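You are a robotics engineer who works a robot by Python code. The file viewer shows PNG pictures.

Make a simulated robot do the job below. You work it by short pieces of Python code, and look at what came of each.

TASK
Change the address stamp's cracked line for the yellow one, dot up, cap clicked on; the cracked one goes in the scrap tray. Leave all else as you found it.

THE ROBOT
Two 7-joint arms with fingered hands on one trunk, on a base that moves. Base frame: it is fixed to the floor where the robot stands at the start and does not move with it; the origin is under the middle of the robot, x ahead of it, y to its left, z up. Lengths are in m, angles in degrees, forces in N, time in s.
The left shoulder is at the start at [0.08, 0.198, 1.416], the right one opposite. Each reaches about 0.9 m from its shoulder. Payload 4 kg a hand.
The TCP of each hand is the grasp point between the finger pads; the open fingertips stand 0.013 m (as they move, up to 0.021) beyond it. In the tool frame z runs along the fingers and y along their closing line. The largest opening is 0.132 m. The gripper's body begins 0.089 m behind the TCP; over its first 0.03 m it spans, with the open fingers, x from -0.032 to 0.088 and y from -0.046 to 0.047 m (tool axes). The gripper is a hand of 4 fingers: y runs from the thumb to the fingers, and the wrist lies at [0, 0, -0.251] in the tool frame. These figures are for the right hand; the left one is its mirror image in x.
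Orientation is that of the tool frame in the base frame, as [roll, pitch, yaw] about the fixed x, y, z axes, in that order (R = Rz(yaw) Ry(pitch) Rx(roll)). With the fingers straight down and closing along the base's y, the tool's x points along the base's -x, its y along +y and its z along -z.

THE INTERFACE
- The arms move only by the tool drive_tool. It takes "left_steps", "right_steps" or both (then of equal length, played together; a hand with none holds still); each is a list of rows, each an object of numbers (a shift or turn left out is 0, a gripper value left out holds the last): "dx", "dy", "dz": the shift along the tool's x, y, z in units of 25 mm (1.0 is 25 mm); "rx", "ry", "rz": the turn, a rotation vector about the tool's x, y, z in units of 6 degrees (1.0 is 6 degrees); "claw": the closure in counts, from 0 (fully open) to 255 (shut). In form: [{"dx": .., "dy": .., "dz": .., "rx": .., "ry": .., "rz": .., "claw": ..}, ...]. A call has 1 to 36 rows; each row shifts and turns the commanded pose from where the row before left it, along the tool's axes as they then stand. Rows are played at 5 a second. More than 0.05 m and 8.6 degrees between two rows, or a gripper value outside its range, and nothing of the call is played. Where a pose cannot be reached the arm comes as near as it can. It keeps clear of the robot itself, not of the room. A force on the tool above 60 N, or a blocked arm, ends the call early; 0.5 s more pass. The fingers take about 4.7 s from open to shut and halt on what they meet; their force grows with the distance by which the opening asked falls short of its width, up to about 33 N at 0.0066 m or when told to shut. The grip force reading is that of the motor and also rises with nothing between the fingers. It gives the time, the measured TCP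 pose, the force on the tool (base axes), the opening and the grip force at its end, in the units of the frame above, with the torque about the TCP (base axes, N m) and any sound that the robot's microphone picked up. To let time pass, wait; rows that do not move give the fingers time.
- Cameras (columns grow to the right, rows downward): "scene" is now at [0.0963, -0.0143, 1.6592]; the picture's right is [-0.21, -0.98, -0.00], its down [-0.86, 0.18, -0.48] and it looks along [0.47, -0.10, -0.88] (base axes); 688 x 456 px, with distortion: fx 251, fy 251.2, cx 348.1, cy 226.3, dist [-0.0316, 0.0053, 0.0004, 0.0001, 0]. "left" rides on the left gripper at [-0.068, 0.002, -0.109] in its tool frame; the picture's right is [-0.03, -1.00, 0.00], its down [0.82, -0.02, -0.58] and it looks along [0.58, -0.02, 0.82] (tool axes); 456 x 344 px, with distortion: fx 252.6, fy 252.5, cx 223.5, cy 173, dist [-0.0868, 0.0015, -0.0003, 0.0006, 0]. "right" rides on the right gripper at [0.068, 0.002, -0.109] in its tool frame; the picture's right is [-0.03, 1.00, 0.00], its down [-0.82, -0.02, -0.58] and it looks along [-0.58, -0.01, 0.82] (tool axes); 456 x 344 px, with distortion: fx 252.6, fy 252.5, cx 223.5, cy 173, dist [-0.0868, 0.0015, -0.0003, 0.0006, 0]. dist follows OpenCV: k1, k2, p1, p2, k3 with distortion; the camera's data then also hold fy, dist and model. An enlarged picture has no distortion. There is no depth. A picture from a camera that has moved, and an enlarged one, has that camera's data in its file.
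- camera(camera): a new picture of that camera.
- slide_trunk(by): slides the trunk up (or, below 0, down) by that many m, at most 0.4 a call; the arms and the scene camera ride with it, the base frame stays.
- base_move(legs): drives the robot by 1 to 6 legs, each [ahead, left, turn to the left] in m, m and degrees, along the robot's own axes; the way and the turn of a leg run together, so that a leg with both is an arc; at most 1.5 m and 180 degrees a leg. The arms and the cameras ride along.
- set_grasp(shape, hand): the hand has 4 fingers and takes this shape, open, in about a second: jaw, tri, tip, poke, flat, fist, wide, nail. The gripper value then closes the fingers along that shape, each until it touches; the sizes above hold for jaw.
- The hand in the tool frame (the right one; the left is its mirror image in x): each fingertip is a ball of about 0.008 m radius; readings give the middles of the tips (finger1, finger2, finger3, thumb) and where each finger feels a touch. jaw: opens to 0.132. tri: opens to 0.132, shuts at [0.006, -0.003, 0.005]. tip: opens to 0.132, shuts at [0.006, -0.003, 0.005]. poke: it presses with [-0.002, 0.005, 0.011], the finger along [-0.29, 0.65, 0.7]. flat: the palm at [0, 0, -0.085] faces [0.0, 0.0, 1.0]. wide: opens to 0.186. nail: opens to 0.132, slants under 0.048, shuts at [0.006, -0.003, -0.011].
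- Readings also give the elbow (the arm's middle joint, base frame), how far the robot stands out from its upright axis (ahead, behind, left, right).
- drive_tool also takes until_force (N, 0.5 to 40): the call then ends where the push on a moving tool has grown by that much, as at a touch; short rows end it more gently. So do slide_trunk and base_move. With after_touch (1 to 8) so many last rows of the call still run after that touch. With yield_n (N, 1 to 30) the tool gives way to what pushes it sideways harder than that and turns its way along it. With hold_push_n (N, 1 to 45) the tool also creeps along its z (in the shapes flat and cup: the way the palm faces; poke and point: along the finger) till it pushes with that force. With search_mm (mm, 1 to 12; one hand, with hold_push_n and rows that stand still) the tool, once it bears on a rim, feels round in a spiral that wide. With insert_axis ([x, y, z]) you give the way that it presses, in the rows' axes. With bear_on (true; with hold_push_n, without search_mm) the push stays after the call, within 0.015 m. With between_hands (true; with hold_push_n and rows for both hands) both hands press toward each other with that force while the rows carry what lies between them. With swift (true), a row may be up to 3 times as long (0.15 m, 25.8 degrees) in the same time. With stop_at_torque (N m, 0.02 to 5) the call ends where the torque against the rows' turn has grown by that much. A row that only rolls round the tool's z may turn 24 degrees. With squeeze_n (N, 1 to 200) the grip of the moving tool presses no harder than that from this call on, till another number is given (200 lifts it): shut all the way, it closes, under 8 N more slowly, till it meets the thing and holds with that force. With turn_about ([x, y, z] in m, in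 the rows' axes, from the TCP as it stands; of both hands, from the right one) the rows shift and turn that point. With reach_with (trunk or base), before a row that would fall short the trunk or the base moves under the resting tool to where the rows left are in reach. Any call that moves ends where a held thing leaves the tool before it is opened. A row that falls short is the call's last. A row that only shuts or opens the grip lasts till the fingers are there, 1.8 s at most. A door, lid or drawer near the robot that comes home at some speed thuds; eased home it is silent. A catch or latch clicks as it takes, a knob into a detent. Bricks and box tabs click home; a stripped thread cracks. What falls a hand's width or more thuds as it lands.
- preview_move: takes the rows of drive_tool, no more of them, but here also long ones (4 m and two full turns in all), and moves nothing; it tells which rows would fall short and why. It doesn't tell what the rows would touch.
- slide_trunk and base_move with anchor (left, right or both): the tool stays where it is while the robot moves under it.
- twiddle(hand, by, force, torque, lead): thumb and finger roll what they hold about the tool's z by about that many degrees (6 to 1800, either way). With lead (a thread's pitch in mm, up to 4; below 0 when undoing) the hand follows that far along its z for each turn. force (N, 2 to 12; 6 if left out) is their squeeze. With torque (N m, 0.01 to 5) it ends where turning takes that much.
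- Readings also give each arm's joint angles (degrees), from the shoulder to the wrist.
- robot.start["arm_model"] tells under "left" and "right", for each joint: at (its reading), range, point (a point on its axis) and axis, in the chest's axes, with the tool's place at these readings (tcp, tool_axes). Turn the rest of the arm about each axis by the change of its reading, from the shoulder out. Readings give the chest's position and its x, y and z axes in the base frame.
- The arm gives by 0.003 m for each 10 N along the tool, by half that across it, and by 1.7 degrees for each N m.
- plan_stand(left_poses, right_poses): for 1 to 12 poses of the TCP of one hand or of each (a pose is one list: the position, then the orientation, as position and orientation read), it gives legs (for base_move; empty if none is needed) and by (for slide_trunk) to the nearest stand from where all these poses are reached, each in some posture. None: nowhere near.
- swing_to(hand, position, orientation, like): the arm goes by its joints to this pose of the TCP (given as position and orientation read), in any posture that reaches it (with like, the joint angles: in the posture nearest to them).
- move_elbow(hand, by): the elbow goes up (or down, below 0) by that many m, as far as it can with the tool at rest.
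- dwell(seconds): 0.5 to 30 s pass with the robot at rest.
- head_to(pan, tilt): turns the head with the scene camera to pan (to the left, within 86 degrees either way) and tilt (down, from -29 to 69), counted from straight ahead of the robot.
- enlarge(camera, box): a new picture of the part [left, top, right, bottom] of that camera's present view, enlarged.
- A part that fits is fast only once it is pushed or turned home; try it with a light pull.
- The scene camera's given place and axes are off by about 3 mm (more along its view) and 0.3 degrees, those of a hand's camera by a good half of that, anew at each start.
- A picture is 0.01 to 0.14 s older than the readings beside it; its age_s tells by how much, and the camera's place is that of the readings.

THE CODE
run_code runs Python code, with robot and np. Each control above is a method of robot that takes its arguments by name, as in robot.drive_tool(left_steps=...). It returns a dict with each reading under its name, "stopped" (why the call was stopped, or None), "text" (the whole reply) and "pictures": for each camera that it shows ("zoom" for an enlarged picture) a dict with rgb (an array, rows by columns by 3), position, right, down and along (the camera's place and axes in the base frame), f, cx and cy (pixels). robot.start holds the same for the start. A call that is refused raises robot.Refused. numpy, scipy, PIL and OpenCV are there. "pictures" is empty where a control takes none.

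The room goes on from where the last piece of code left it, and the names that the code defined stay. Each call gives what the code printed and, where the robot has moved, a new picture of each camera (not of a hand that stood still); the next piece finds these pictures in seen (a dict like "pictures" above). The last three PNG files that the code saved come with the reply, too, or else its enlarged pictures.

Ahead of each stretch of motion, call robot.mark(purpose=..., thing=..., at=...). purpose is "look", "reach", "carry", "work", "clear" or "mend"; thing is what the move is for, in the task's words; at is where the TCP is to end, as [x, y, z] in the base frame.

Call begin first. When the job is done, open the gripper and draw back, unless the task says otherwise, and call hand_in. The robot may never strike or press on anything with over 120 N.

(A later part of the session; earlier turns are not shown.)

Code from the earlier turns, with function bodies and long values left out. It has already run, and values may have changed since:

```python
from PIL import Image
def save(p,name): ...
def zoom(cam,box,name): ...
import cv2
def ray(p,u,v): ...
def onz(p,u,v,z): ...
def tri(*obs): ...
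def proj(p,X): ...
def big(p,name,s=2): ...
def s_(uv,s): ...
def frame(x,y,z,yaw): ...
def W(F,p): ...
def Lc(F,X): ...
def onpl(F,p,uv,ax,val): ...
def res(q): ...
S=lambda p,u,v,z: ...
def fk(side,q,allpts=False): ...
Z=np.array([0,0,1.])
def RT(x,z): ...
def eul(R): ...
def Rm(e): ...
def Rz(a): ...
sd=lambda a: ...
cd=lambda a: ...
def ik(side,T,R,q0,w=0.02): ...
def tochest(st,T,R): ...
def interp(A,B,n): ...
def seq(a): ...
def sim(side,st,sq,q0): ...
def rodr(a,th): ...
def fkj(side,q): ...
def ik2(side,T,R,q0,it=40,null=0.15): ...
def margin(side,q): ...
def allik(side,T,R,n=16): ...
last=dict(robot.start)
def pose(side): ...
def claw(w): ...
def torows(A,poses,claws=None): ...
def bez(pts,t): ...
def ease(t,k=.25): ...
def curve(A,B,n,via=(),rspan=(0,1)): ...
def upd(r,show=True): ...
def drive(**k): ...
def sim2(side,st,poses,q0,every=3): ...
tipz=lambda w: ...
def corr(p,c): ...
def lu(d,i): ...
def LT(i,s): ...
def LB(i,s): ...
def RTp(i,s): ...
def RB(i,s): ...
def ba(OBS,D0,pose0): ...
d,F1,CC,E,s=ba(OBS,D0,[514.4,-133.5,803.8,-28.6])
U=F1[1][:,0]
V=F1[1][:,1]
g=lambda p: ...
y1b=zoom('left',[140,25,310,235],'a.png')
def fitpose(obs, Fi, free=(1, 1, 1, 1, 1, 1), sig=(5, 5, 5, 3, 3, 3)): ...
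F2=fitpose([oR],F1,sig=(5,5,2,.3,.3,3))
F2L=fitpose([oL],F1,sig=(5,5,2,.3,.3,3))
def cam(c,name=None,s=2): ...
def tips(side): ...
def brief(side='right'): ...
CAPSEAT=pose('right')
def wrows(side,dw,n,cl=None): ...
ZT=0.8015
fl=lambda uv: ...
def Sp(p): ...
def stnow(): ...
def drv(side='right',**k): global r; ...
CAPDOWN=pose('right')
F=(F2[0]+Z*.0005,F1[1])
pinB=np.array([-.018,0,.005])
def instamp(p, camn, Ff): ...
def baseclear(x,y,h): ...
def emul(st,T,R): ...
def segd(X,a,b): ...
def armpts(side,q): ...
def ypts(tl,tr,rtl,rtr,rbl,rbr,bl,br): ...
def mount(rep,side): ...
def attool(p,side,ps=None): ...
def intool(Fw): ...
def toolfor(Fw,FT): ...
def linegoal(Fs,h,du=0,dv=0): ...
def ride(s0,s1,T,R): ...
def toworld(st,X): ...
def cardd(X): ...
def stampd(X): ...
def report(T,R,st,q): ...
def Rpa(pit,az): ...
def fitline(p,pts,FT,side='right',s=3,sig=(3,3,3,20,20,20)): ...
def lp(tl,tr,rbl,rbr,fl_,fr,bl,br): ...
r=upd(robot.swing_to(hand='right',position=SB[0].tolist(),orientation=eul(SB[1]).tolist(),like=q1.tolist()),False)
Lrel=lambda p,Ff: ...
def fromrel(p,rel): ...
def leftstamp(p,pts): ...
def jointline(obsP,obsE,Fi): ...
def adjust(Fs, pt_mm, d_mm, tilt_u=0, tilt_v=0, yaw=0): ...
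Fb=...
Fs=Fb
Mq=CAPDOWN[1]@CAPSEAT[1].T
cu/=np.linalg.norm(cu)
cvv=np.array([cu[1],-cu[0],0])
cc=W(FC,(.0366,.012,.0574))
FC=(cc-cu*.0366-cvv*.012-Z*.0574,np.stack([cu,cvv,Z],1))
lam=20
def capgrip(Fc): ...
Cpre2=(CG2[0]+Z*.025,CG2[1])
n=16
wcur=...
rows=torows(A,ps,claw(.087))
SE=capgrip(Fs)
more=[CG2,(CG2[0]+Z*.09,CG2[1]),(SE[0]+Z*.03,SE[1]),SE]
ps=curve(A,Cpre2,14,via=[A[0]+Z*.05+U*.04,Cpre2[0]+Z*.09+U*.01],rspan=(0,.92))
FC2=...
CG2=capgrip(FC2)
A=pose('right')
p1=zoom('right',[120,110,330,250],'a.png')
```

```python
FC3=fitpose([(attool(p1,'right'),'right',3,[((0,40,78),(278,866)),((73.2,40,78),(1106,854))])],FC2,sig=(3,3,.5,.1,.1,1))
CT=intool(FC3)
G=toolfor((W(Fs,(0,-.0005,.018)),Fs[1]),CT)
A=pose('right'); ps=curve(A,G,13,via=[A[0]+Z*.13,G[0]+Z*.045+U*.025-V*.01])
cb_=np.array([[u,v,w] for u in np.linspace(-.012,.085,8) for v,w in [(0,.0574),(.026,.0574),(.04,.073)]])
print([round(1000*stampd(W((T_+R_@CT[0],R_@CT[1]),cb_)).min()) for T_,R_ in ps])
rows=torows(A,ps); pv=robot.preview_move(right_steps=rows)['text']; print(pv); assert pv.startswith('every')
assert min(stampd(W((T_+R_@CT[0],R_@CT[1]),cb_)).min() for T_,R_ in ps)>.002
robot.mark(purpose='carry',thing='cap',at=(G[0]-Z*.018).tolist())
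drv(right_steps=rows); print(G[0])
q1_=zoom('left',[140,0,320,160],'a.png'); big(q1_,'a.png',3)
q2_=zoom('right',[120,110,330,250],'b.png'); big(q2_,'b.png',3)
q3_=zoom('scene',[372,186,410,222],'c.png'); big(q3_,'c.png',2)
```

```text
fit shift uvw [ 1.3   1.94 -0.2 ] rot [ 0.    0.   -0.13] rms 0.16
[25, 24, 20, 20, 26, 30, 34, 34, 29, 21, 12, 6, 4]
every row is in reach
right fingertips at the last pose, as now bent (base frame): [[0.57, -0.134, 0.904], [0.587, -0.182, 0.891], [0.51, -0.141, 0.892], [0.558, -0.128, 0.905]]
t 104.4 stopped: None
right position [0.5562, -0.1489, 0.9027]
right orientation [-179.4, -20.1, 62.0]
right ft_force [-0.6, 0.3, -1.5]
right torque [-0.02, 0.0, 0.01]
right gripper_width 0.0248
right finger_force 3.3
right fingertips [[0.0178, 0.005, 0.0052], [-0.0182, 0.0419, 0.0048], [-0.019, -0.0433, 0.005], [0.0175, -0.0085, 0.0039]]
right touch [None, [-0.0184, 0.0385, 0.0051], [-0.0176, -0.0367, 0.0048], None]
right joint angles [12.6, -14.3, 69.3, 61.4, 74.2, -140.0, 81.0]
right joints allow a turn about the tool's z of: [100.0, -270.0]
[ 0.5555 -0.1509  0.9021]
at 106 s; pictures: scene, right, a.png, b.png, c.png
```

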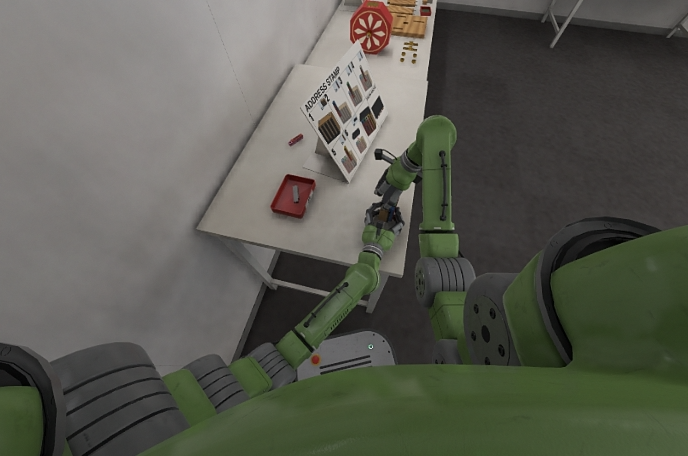

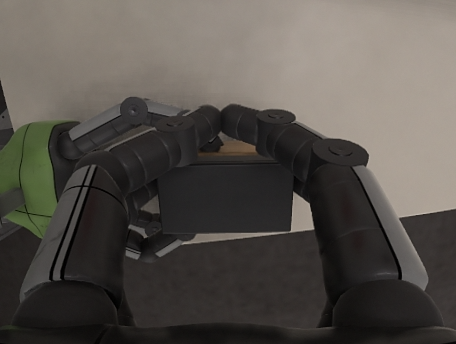

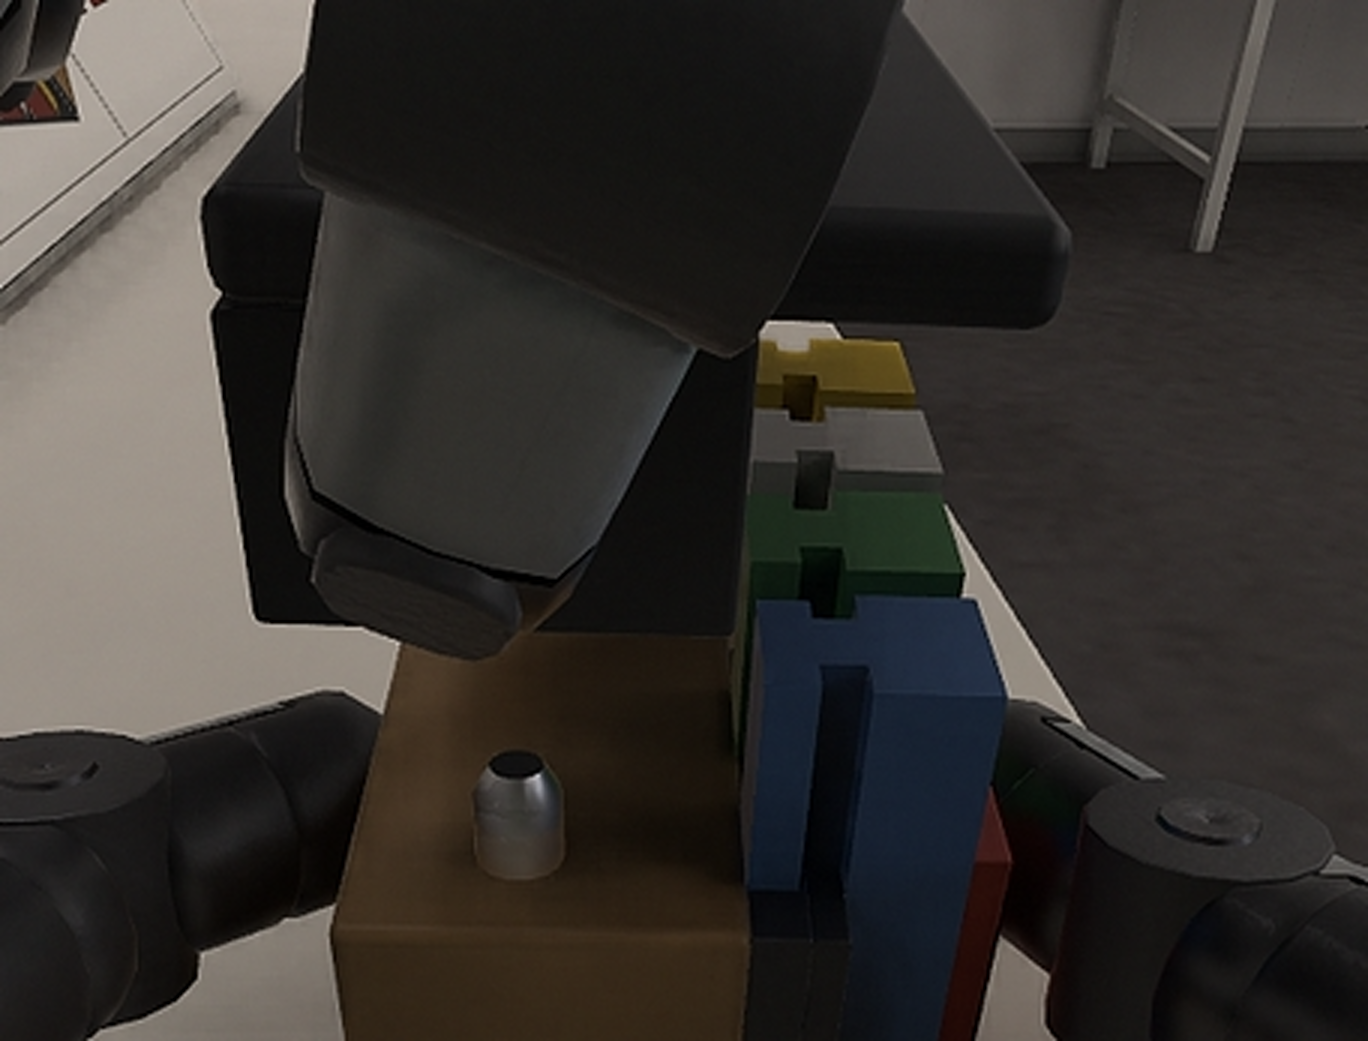

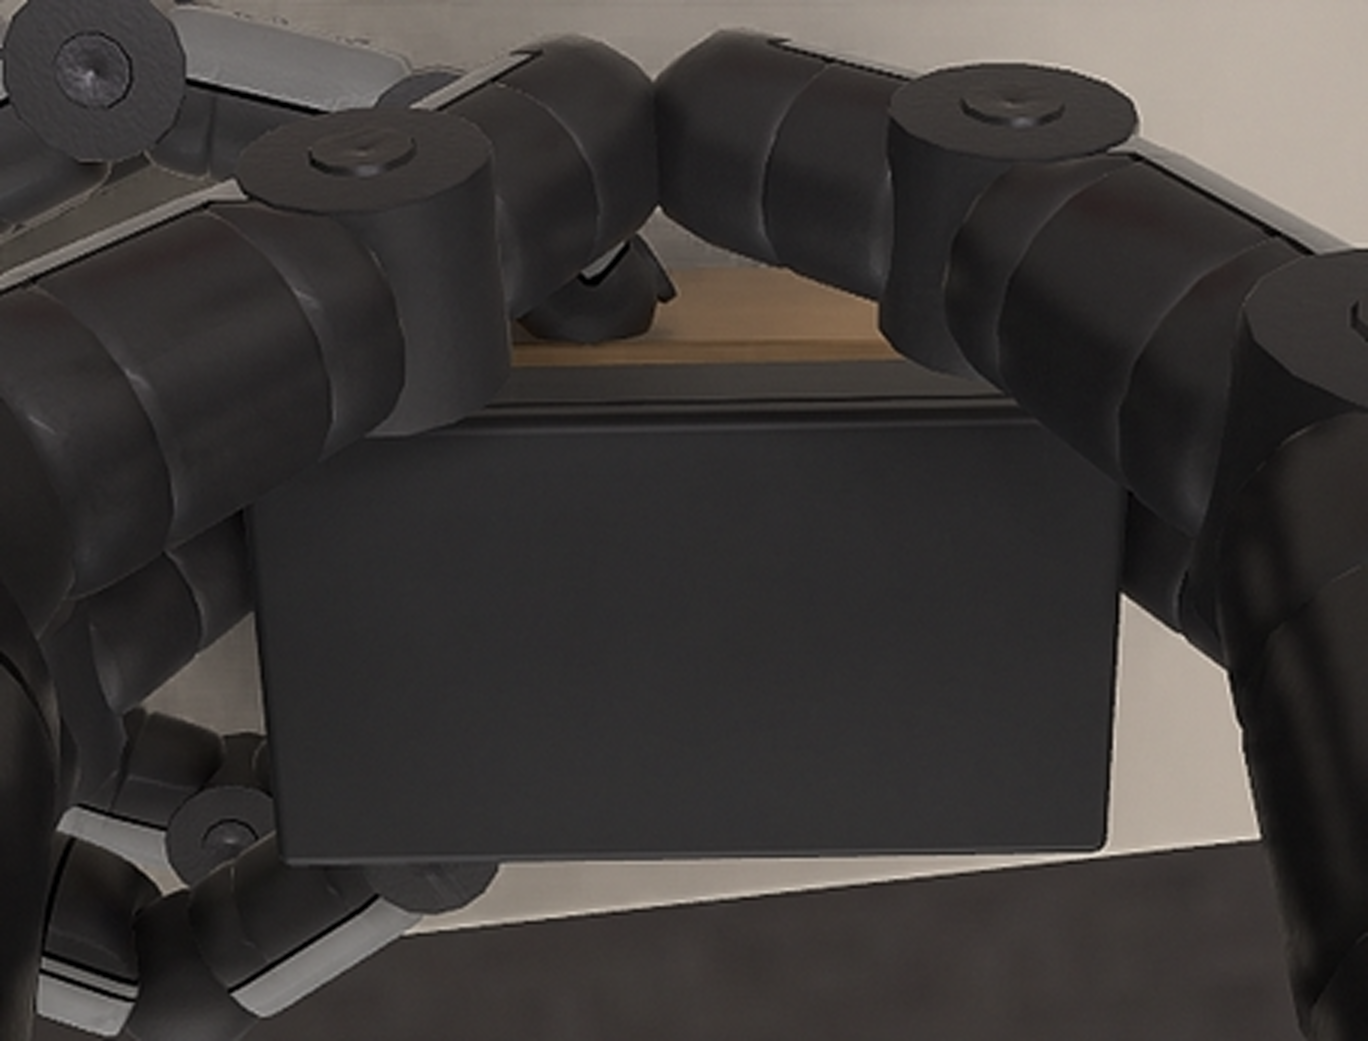

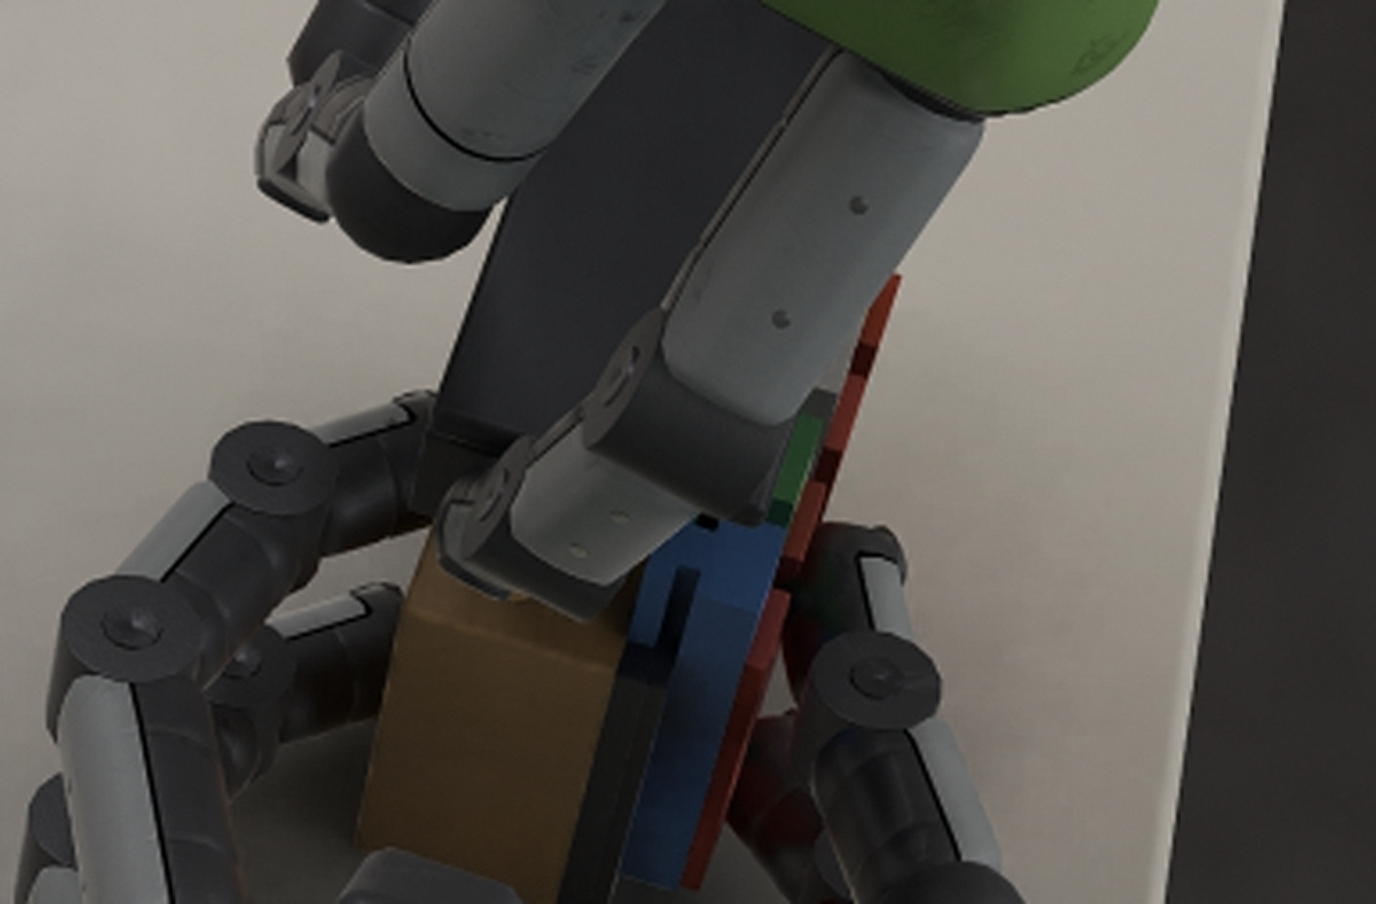

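```python
ptsL2=[(lambda d:(0,0,d.h),(330,925)),(lambda d:(0,d.wd,d.h),(749,936)),(lambda d:(0,d.wr,d.h),(851,940)),(LT(2,1),(921,411)),(LT(2,-1),(943,473)),((17.43,40.91,72.22),(974,600)),((4.37,40.92,72.22),(1007,696))]
qa=instamp(q1_,'left',leftstamp(q1_,ptsL2))
CC['scene']=np.zeros(6)
ptsS=[(lambda d:(0,0,d.h),(404,600)),(lambda d:(0,d.wd,d.h),(617,664)),(lambda d:(0,0,0),(355,840)),((4.37,40.92,72.22),(755,611))]
qs=instamp(q3_,'scene',fitpose([(q3_,'scene',2,ptsS)],Fs,sig=(20,20,2,.3,.3,.5)))
print(proj(qs,W(F,np.array([(0,0,d.h),(0,d.wd,d.h),(0,0,0)])/1000))*2+.5)
X,e=tri((qa,*s_((255,622),3)),(qs,*s_((409,509),2))); print('cap corner',1000*Lc(F,X),e)
for uu in (-1,0,1,2):
    print(uu,[(1000*onpl(F,qa,s_(uv,3),0,uu/1000))[1:].round(2).tolist() for uv in [(255,622),(731,636),(211,305),(760,335),(201,215),(1072,250),(1040,329),(780,322)]])
ref=instamp(y1b,'left',F2L)
print('seated ref',[(1000*onpl(F,ref,s_(uv,3),0,0))[1:].round(2).tolist() for uv in [(431,585),(746,590),(407,405),(764,415),(398,360),(968,375)]])
```

```text
fit shift uvw [ 0.37  0.   -0.01] rot [ 0.04 -0.02  0.05] rms 0.61
fit shift uvw [-9.13  1.78 -0.36] rot [-0.01  0.05 -0.12] rms 0.46
[[403.793  601.6776]
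 [616.0475 665.6627]
 [352.8423 841.2806]]
cap corner [-0.7943 -1.5955 77.9952] [4.6674488490679296e-06, 4.6674488489584006e-06]
-1 [[-1.54, 78.1], [24.0, 78.15], [-1.34, 93.72], [24.31, 93.24], [-1.18, 97.44], [38.16, 97.27], [37.41, 93.92], [25.2, 93.83]]
0 [[-1.8, 77.61], [24.07, 77.66], [-1.59, 93.42], [24.39, 92.94], [-1.43, 97.19], [38.41, 97.03], [37.65, 93.63], [25.29, 93.54]]
1 [[-2.05, 77.11], [24.14, 77.17], [-1.85, 93.13], [24.46, 92.64], [-1.68, 96.95], [38.66, 96.78], [37.89, 93.34], [25.37, 93.25]]
2 [[-2.31, 76.62], [24.21, 76.67], [-2.1, 92.84], [24.53, 92.34], [-1.94, 96.7], [38.91, 96.53], [38.13, 93.05], [25.46, 92.96]]
seated ref [[0.03, 57.51], [25.66, 57.77], [0.2, 73.56], [25.98, 73.48], [0.02, 77.01], [40.13, 76.98]]
at 106 s; pictures: none, as the robot has not moved
```

```python
q4=zoom('right',[190,135,265,172],'a.png')
im=cv2.resize(q4['rgb'],None,fx=3,fy=3,interpolation=cv2.INTER_CUBIC).astype(float); Image.fromarray(np.clip(im*2,0,255).astype(np.uint8)).save('a.png')
```

```text
at 108 s; pictures: a.png
```

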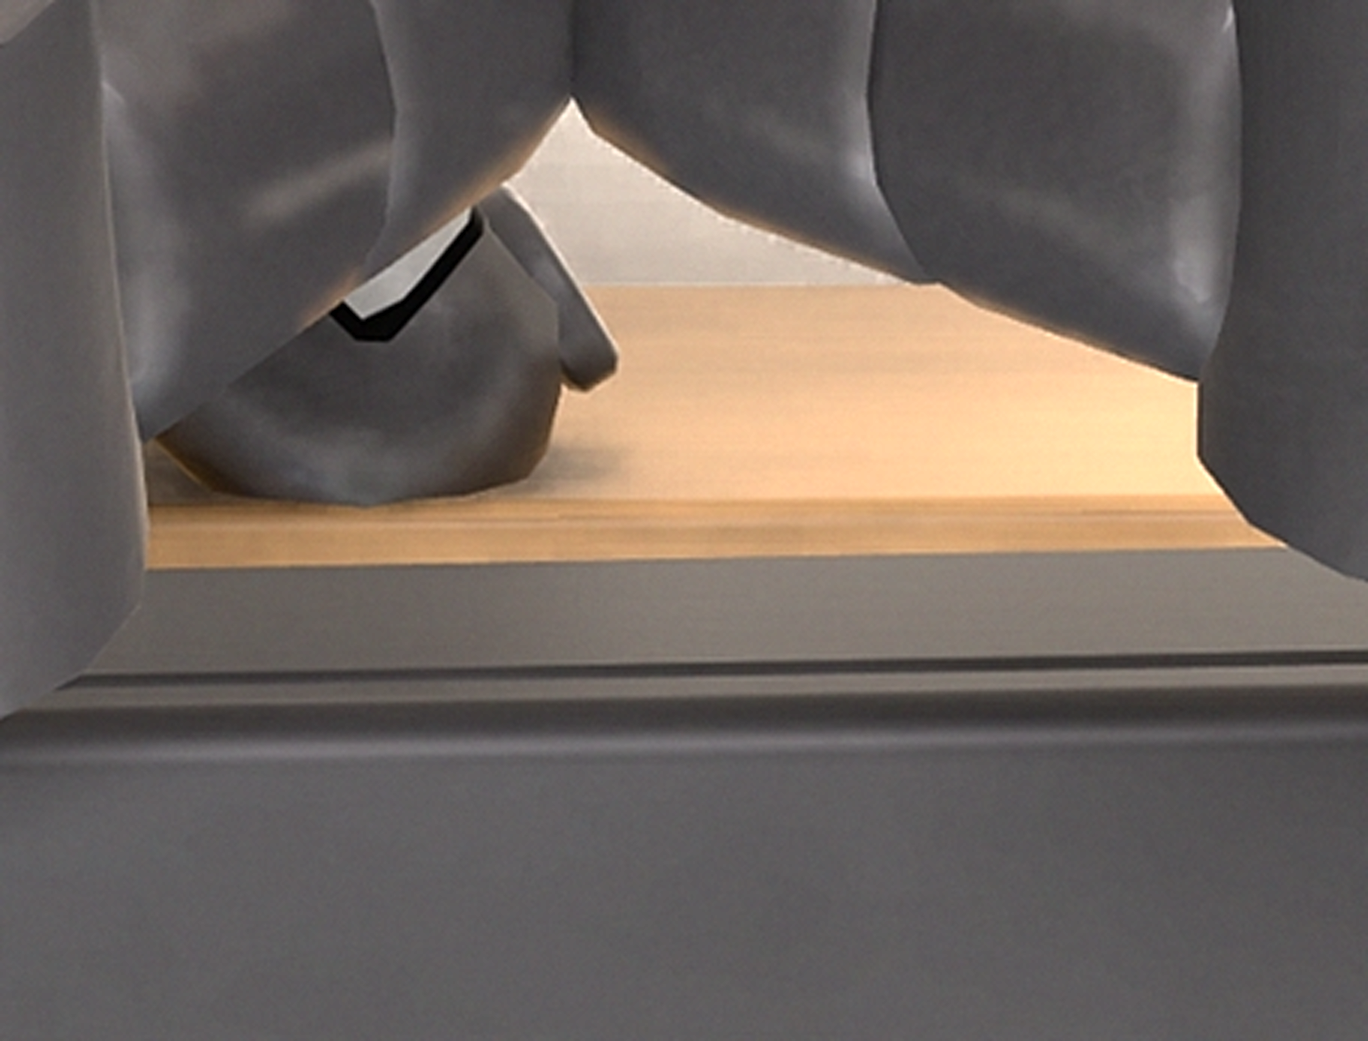

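```python
A=pose('right'); c0_=(-.5,-1.65,77.8)
ps=[adjust(Fs,c0_,(.5*a,b,-c),yaw=.5*a) for a,b,c in [(.3,.3,2),(.7,.6,5),(1,.8,8),(1,1.4,10.5),(1,1.55,12.5),(1,1.55,14.5),(1,1.55,16.5),(1,1.55,18.5),(1,1.55,20),(1,1.55,21.5)]]
robot.mark(purpose='work',thing='cap',at=(A[0]-Z*.0204).tolist())
drv(right_steps=torows(A,ps),until_force=4); print(A[0]-pose('right')[0]); brief('left')
q1_=zoom('left',[140,0,320,160],'a.png'); big(q1_,'a.png',3)
q3_=zoom('scene',[372,186,410,222],'c.png'); big(q3_,'c.png',2)
```

```text
t 110.1 stopped: None
right position [0.5559, -0.1507, 0.8825]
right orientation [-179.3, -20.0, 61.5]
right ft_force [0.0, 0.8, 3.4]
right torque [-0.02, 0.02, -0.02]
right gripper_width 0.0248
right finger_force 3.4
right fingertips [[0.0178, 0.005, 0.0052], [-0.0182, 0.0419, 0.0048], [-0.019, -0.0433, 0.005], [0.0175, -0.0085, 0.0039]]
right touch [None, [-0.018, 0.0359, 0.0045], [-0.0177, -0.0388, 0.0049], None]
right joint angles [12.8, -14.2, 65.7, 62.8, 71.2, -136.1, 77.7]
right joints allow a turn about the tool's z of: [110.0, -270.0]
[0.0003 0.0018 0.0202]
left position [0.527, -0.1642, 0.8345]
left orientation [179.8, 80.9, 151.3]
left ft_force [0.6, -0.3, 0.3]
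left torque [-0.01, -0.02, -0.03]
left gripper_width 0.0414
left finger_force 25.8
left fingertips [[-0.0184, 0.0271, 0.0039], [0.0184, 0.0277, 0.0032], [0.0181, -0.0273, 0.0042], [-0.0174, -0.027, 0.0039]]
left touch [[-0.0182, 0.0222, 0.0037], [0.018, 0.0216, 0.0046], [0.0184, -0.0222, 0.0057], [-0.018, -0.0225, 0.0044]]
left joint angles [-55.2, 1.8, 1.2, 82.9, 96.7, 26.9, -17.7]
at 111 s; pictures: scene, right, a.png, c.png
```

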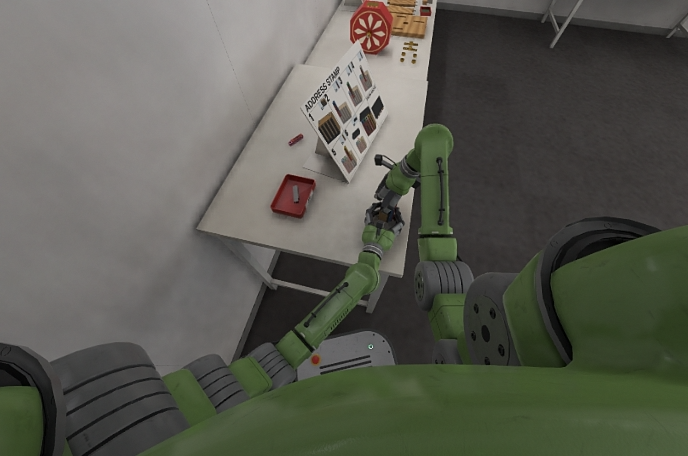

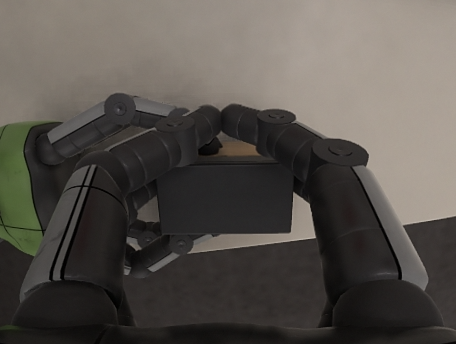

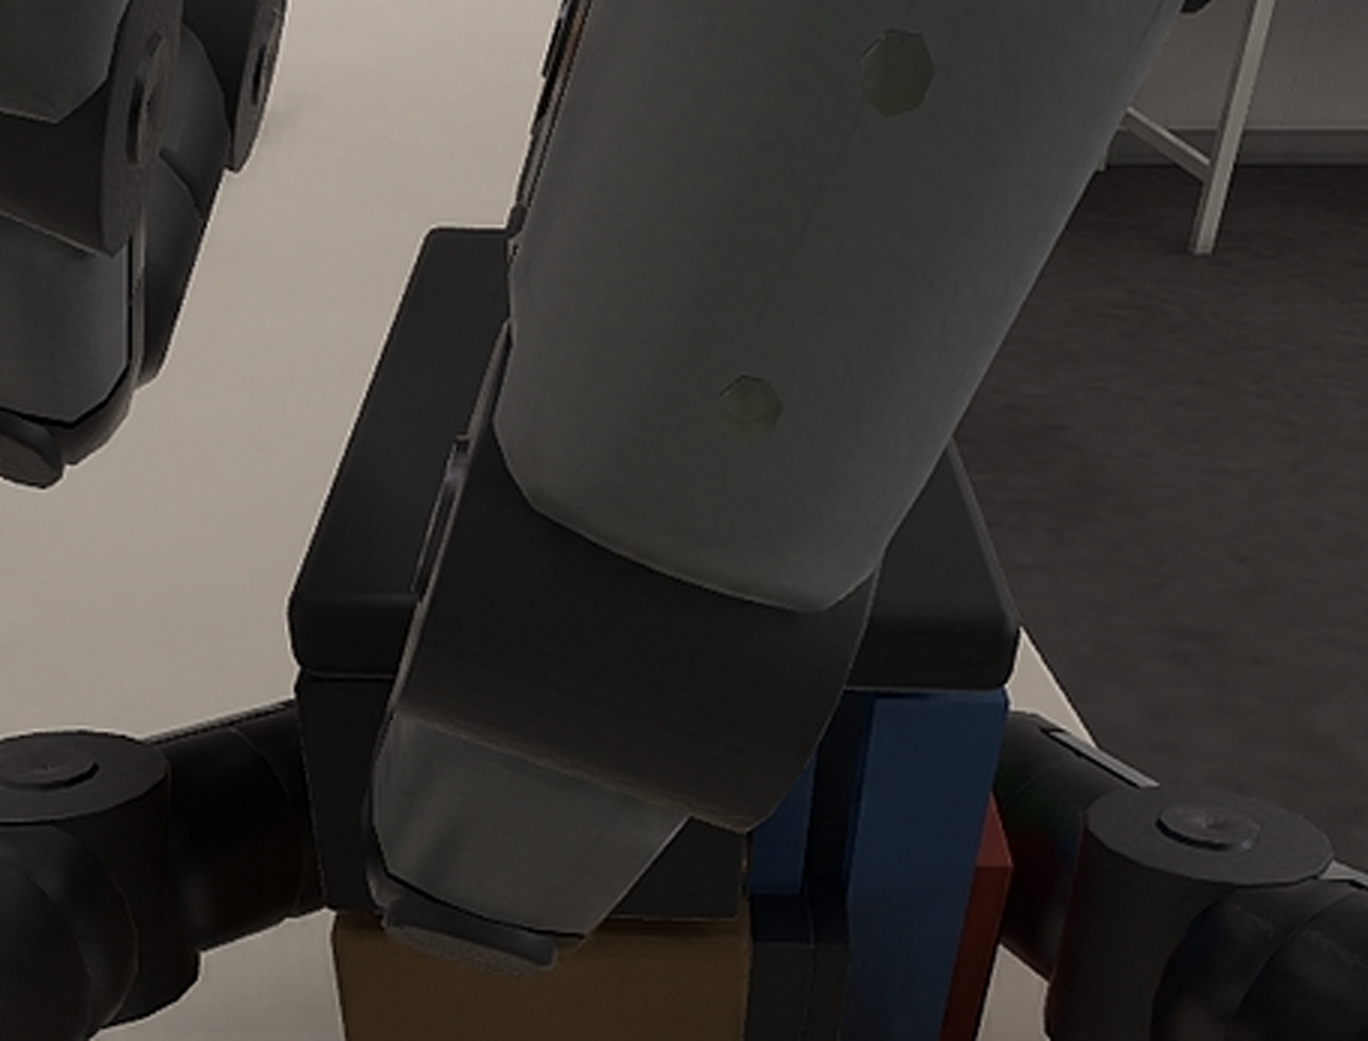

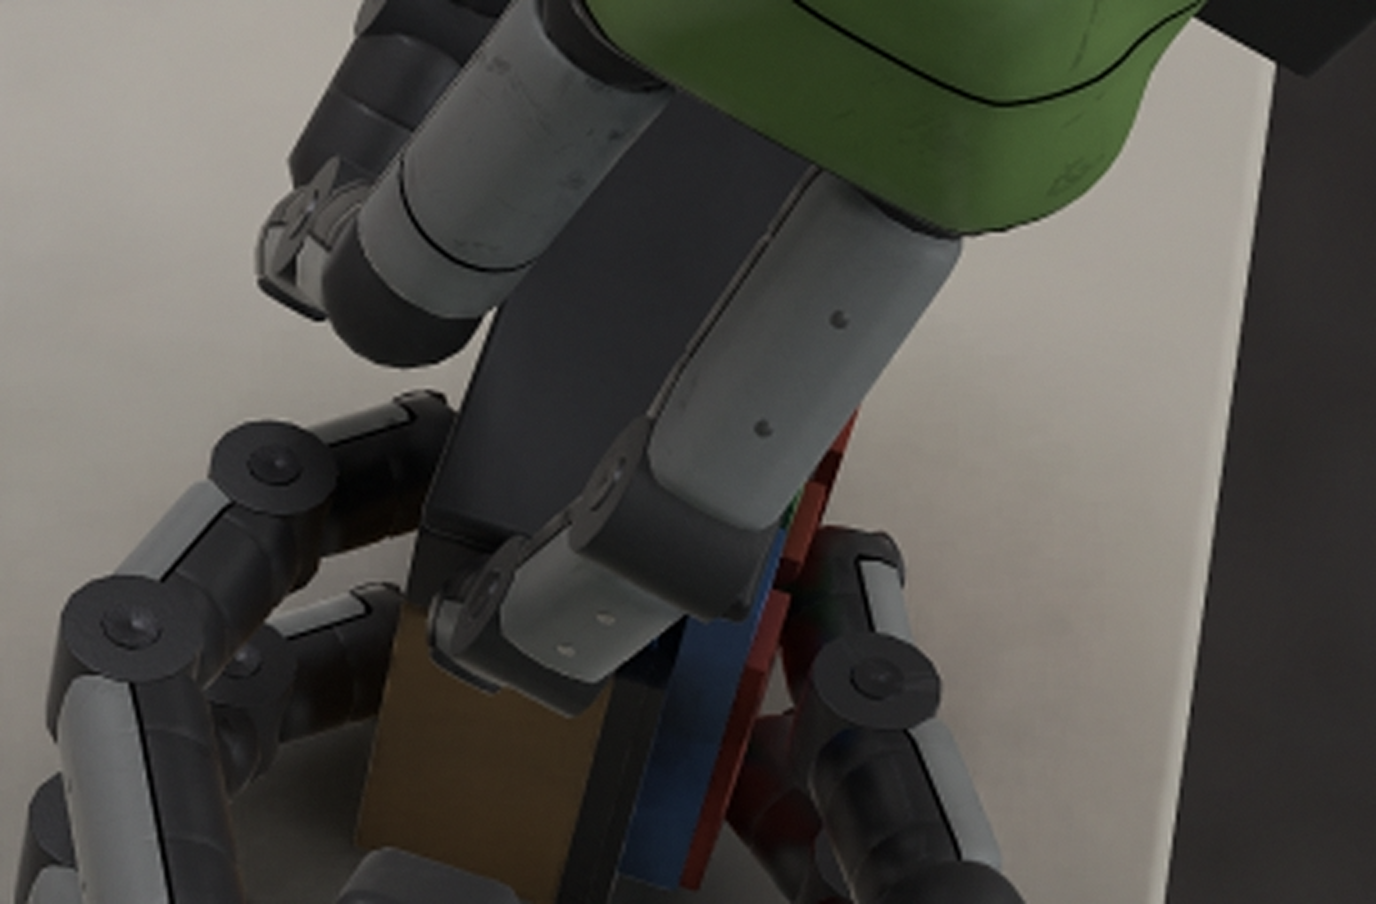

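```python
drv(right_steps=wrows('right',-Z*.007,7),until_force=14); brief('left')
q1_=zoom('left',[140,0,320,160],'a.png'); big(q1_,'a.png',3)
```

```text
t 114.3 stopped: None
right position [0.5548, -0.1512, 0.8764]
right orientation [-179.2, -20.0, 61.4]
right ft_force [-0.7, -0.1, 3.4]
right torque [-0.03, 0.05, 0.01]
right gripper_width 0.0248
right finger_force 3.1
right fingertips [[0.0178, 0.005, 0.0052], [-0.0182, 0.0419, 0.0048], [-0.019, -0.0433, 0.005], [0.0175, -0.0085, 0.0039]]
right touch [None, [-0.018, 0.0358, 0.0054], [-0.0187, -0.0372, 0.0056], None]
right joint angles [12.7, -13.5, 63.9, 63.8, 71.0, -136.0, 77.8]
right joints allow a turn about the tool's z of: [110.0, -270.0]
left position [0.5271, -0.1641, 0.8344]
left orientation [179.9, 80.9, 151.4]
left ft_force [0.9, -0.4, 0.5]
left torque [-0.07, 0.0, -0.01]
left gripper_width 0.0414
left finger_force 25.4
left fingertips [[-0.0184, 0.0271, 0.0039], [0.0184, 0.0277, 0.0032], [0.0181, -0.0273, 0.0042], [-0.0174, -0.027, 0.0039]]
left touch [[-0.0178, 0.0222, 0.004], [0.018, 0.0226, 0.0036], [0.0175, -0.0222, 0.0049], [-0.0177, -0.0224, 0.0041]]
left joint angles [-55.2, 1.5, 1.5, 83.2, 97.4, 26.9, -18.5]
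at 114 s; pictures: scene, right, a.png
```

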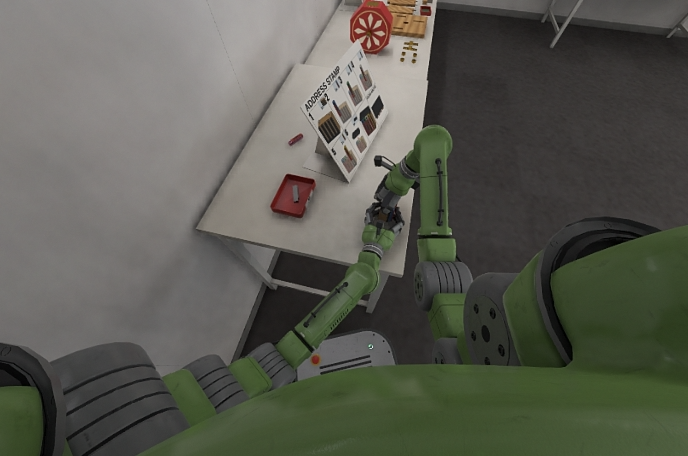

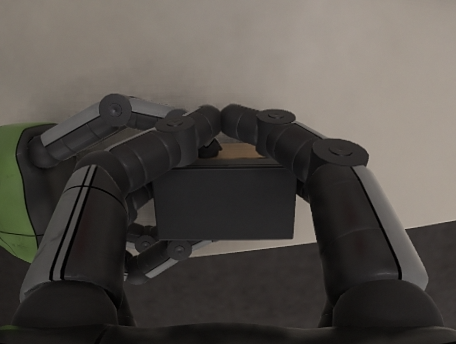

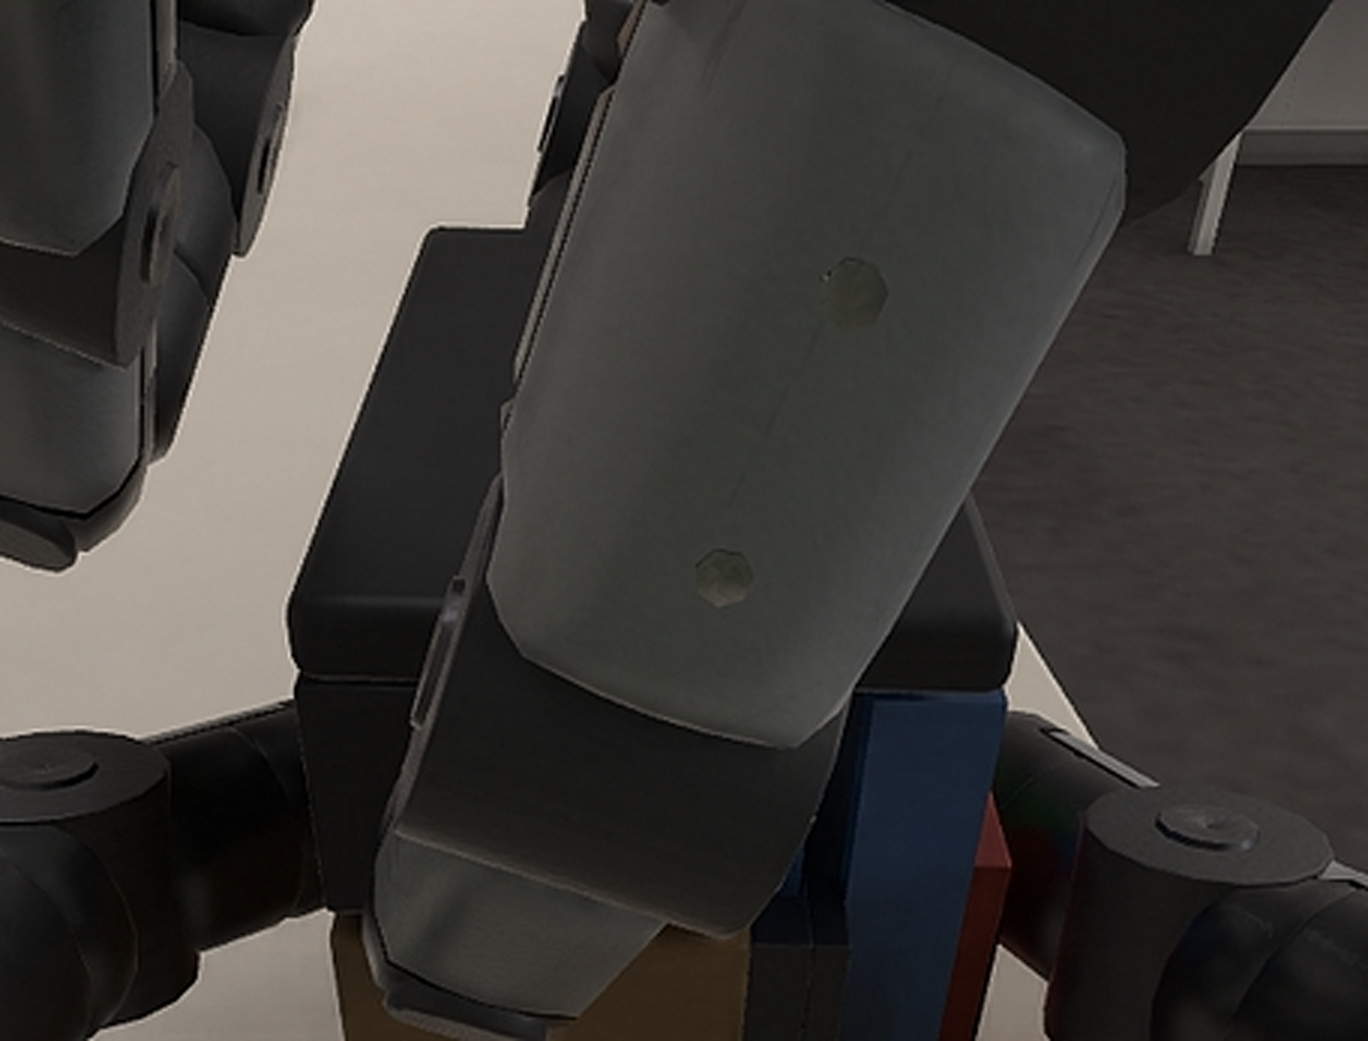

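```python
print(1000*Lc(Fs,tips('right')))
A=pose('right')
robot.mark(purpose='mend',thing='cap',at=(A[0]+Z*.029).tolist())
drv(right_steps=[dict(claw=claw(.082))]*2)
assert r['right_gripper_width']>.077 and not any(r.get('right_touch') or [])
ps=curve(A,(A[0]+Z*.030+V*.001,A[1]),5)
drv(right_steps=torows(A,ps,[None,None,None,claw(.038),claw(.038)])+[dict(claw=claw(.038))])
print(1000*Lc(Fs,tips('right')))
q1_=zoom('left',[140,0,320,160],'a.png'); big(q1_,'a.png',3)
```

```text
[[ 40.8702 -21.8845  75.3766]
 [ 77.489   12.3771  63.4191]
 [ -7.7148  12.4546  63.2315]
 [ 27.369  -21.2573  76.5407]]
t 115.8 stopped: None
right position [0.5566, -0.1502, 0.8734]
right orientation [-179.3, -20.1, 61.4]
right ft_force [0.7, -0.3, 0.4]
right mean force [-0.25, -0.29, 1.28]
right torque [0.02, 0.02, 0.01]
right gripper_width 0.0806
right finger_force 0.0
right fingertips [[0.0188, 0.0492, 0.0047], [-0.0172, 0.0498, 0.0053], [-0.0177, -0.0496, 0.0053], [0.0179, -0.0492, 0.0053]]
right joint angles [12.7, -13.5, 63.6, 63.9, 70.9, -135.8, 77.5]
right joints allow a turn about the tool's z of: [110.0, -270.0]
heard: snap
t 117.4 stopped: None
right position [0.5561, -0.1494, 0.9047]
right orientation [-179.3, -20.1, 61.5]
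right ft_force [-0.5, -0.4, -0.2]
right torque [0.0, 0.02, 0.0]
right gripper_width 0.0418
right finger_force 2.0
right fingertips [[0.0177, 0.0273, 0.0051], [-0.0176, 0.0271, 0.0055], [-0.0186, -0.0266, 0.0048], [0.0176, -0.028, 0.0049]]
right joint angles [12.7, -14.4, 70.0, 61.2, 74.8, -140.8, 82.1]
right joints allow a turn about the tool's z of: [100.0, -270.0]
[[ 63.1711 -23.9106 103.7371]
 [ 62.7552   9.136   91.3256]
 [  9.0497   9.995   91.7259]
 [  7.8714 -24.0775 103.9767]]
at 117 s; pictures: scene, right, a.png
```

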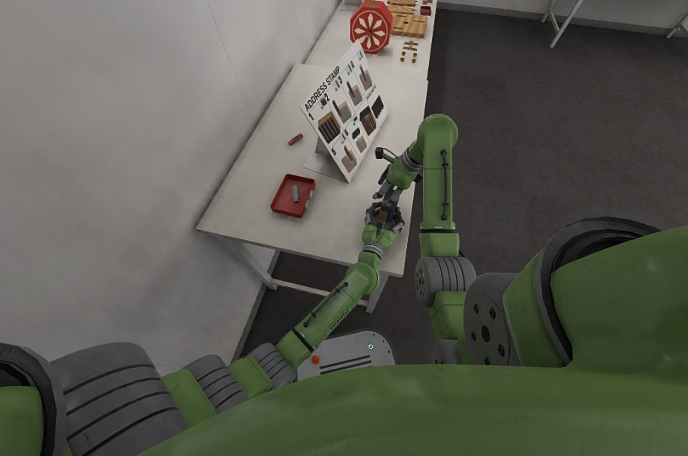

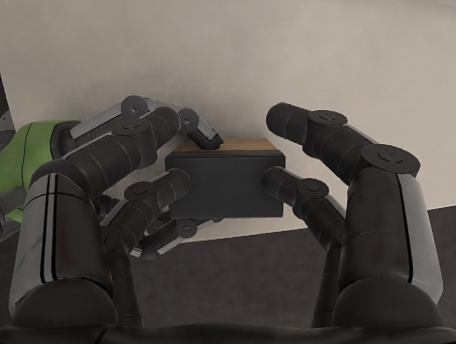

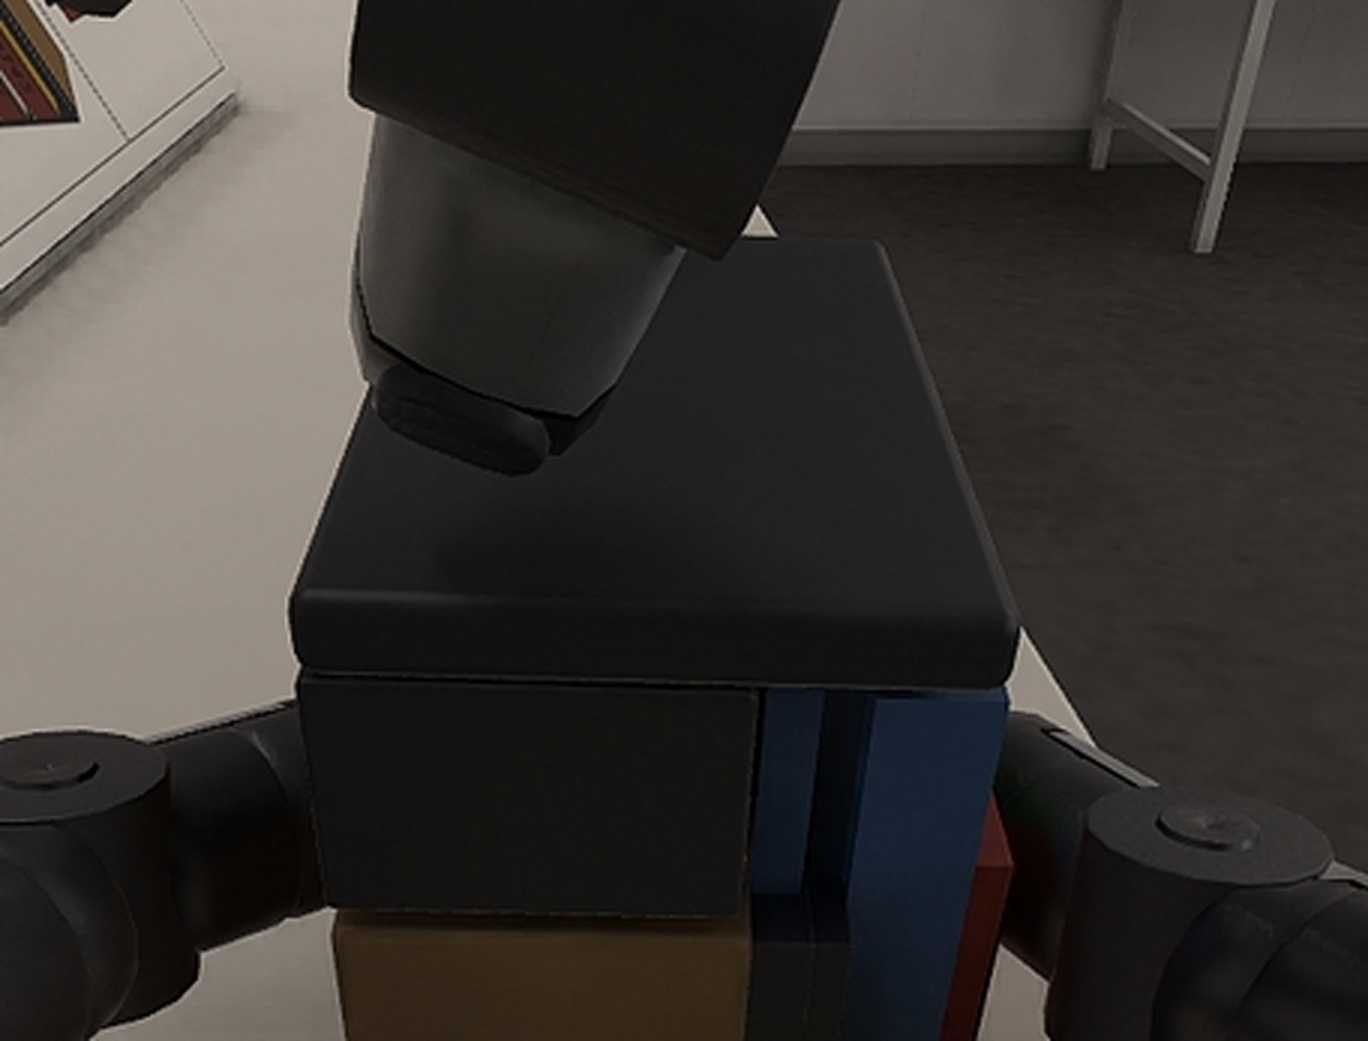

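```python
q4=zoom('right',[160,125,295,175],'b.png'); Image.fromarray(np.clip(cv2.resize(q4['rgb'],None,fx=3,fy=3,interpolation=cv2.INTER_CUBIC)*1.7,0,255).astype(np.uint8)).save('b.png')
robot.mark(purpose='work',thing='cap',at=(pose('right')[0]-Z*.006).tolist())
drv(right_steps=wrows('right',V*.0022+U*.0005-Z*.001,1)+wrows('right',-Z*.014,11),until_force=18); brief('left')
q1_=zoom('left',[140,0,320,160],'a.png'); big(q1_,'a.png',3)
q4=zoom('right',[160,125,295,175],'c.png'); Image.fromarray(np.clip(cv2.resize(q4['rgb'],None,fx=3,fy=3,interpolation=cv2.INTER_CUBIC)*1.7,0,255).astype(np.uint8)).save('c.png')
```

```text
t 120.2 stopped: stopped in row 11 (right hand): the force on the tool changed by as much as was asked; the commanded pose now lies on the row's line, as far along as the tool got
right position [0.5568, -0.1535, 0.9036]
right orientation [-179.8, -19.8, 61.4]
right ft_force [-1.2, 0.1, 5.6]
right torque [-0.04, 0.07, 0.0]
right gripper_width 0.0362
right finger_force 0.1
right fingertips [[0.0177, 0.0273, 0.0051], [-0.0174, 0.0276, 0.0052], [-0.0178, -0.0268, 0.0054], [0.0178, -0.0274, 0.0061]]
right touch [None, [-0.023, 0.0271, 0.0151], [-0.0232, -0.026, 0.0152], None]
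right joint angles [12.9, -14.4, 69.5, 61.5, 73.6, -139.8, 81.0]
right joints allow a turn about the tool's z of: [100.0, -270.0]
stopped in row 11 (right hand): the force on the tool changed by as much as was asked; the commanded pose now lies on the row's line, as far along as the tool got
left position [0.529, -0.1639, 0.8339]
left orientation [-179.9, 80.9, 151.5]
left ft_force [1.7, -1.2, -0.6]
left torque [-0.08, 0.02, -0.01]
left gripper_width 0.0414
left finger_force 25.8
left fingertips [[-0.0184, 0.0271, 0.0039], [0.0184, 0.0277, 0.0032], [0.0181, -0.0273, 0.0042], [-0.0174, -0.027, 0.0039]]
left touch [[-0.0181, 0.022, 0.004], [0.0187, 0.0221, 0.0036], [0.0174, -0.0218, 0.0049], [-0.0183, -0.0218, 0.0035]]
left joint angles [-55.1, 1.9, 1.4, 82.8, 97.1, 26.7, -18.0]
at 120 s; pictures: scene, right, b.png, a.png, c.png
```

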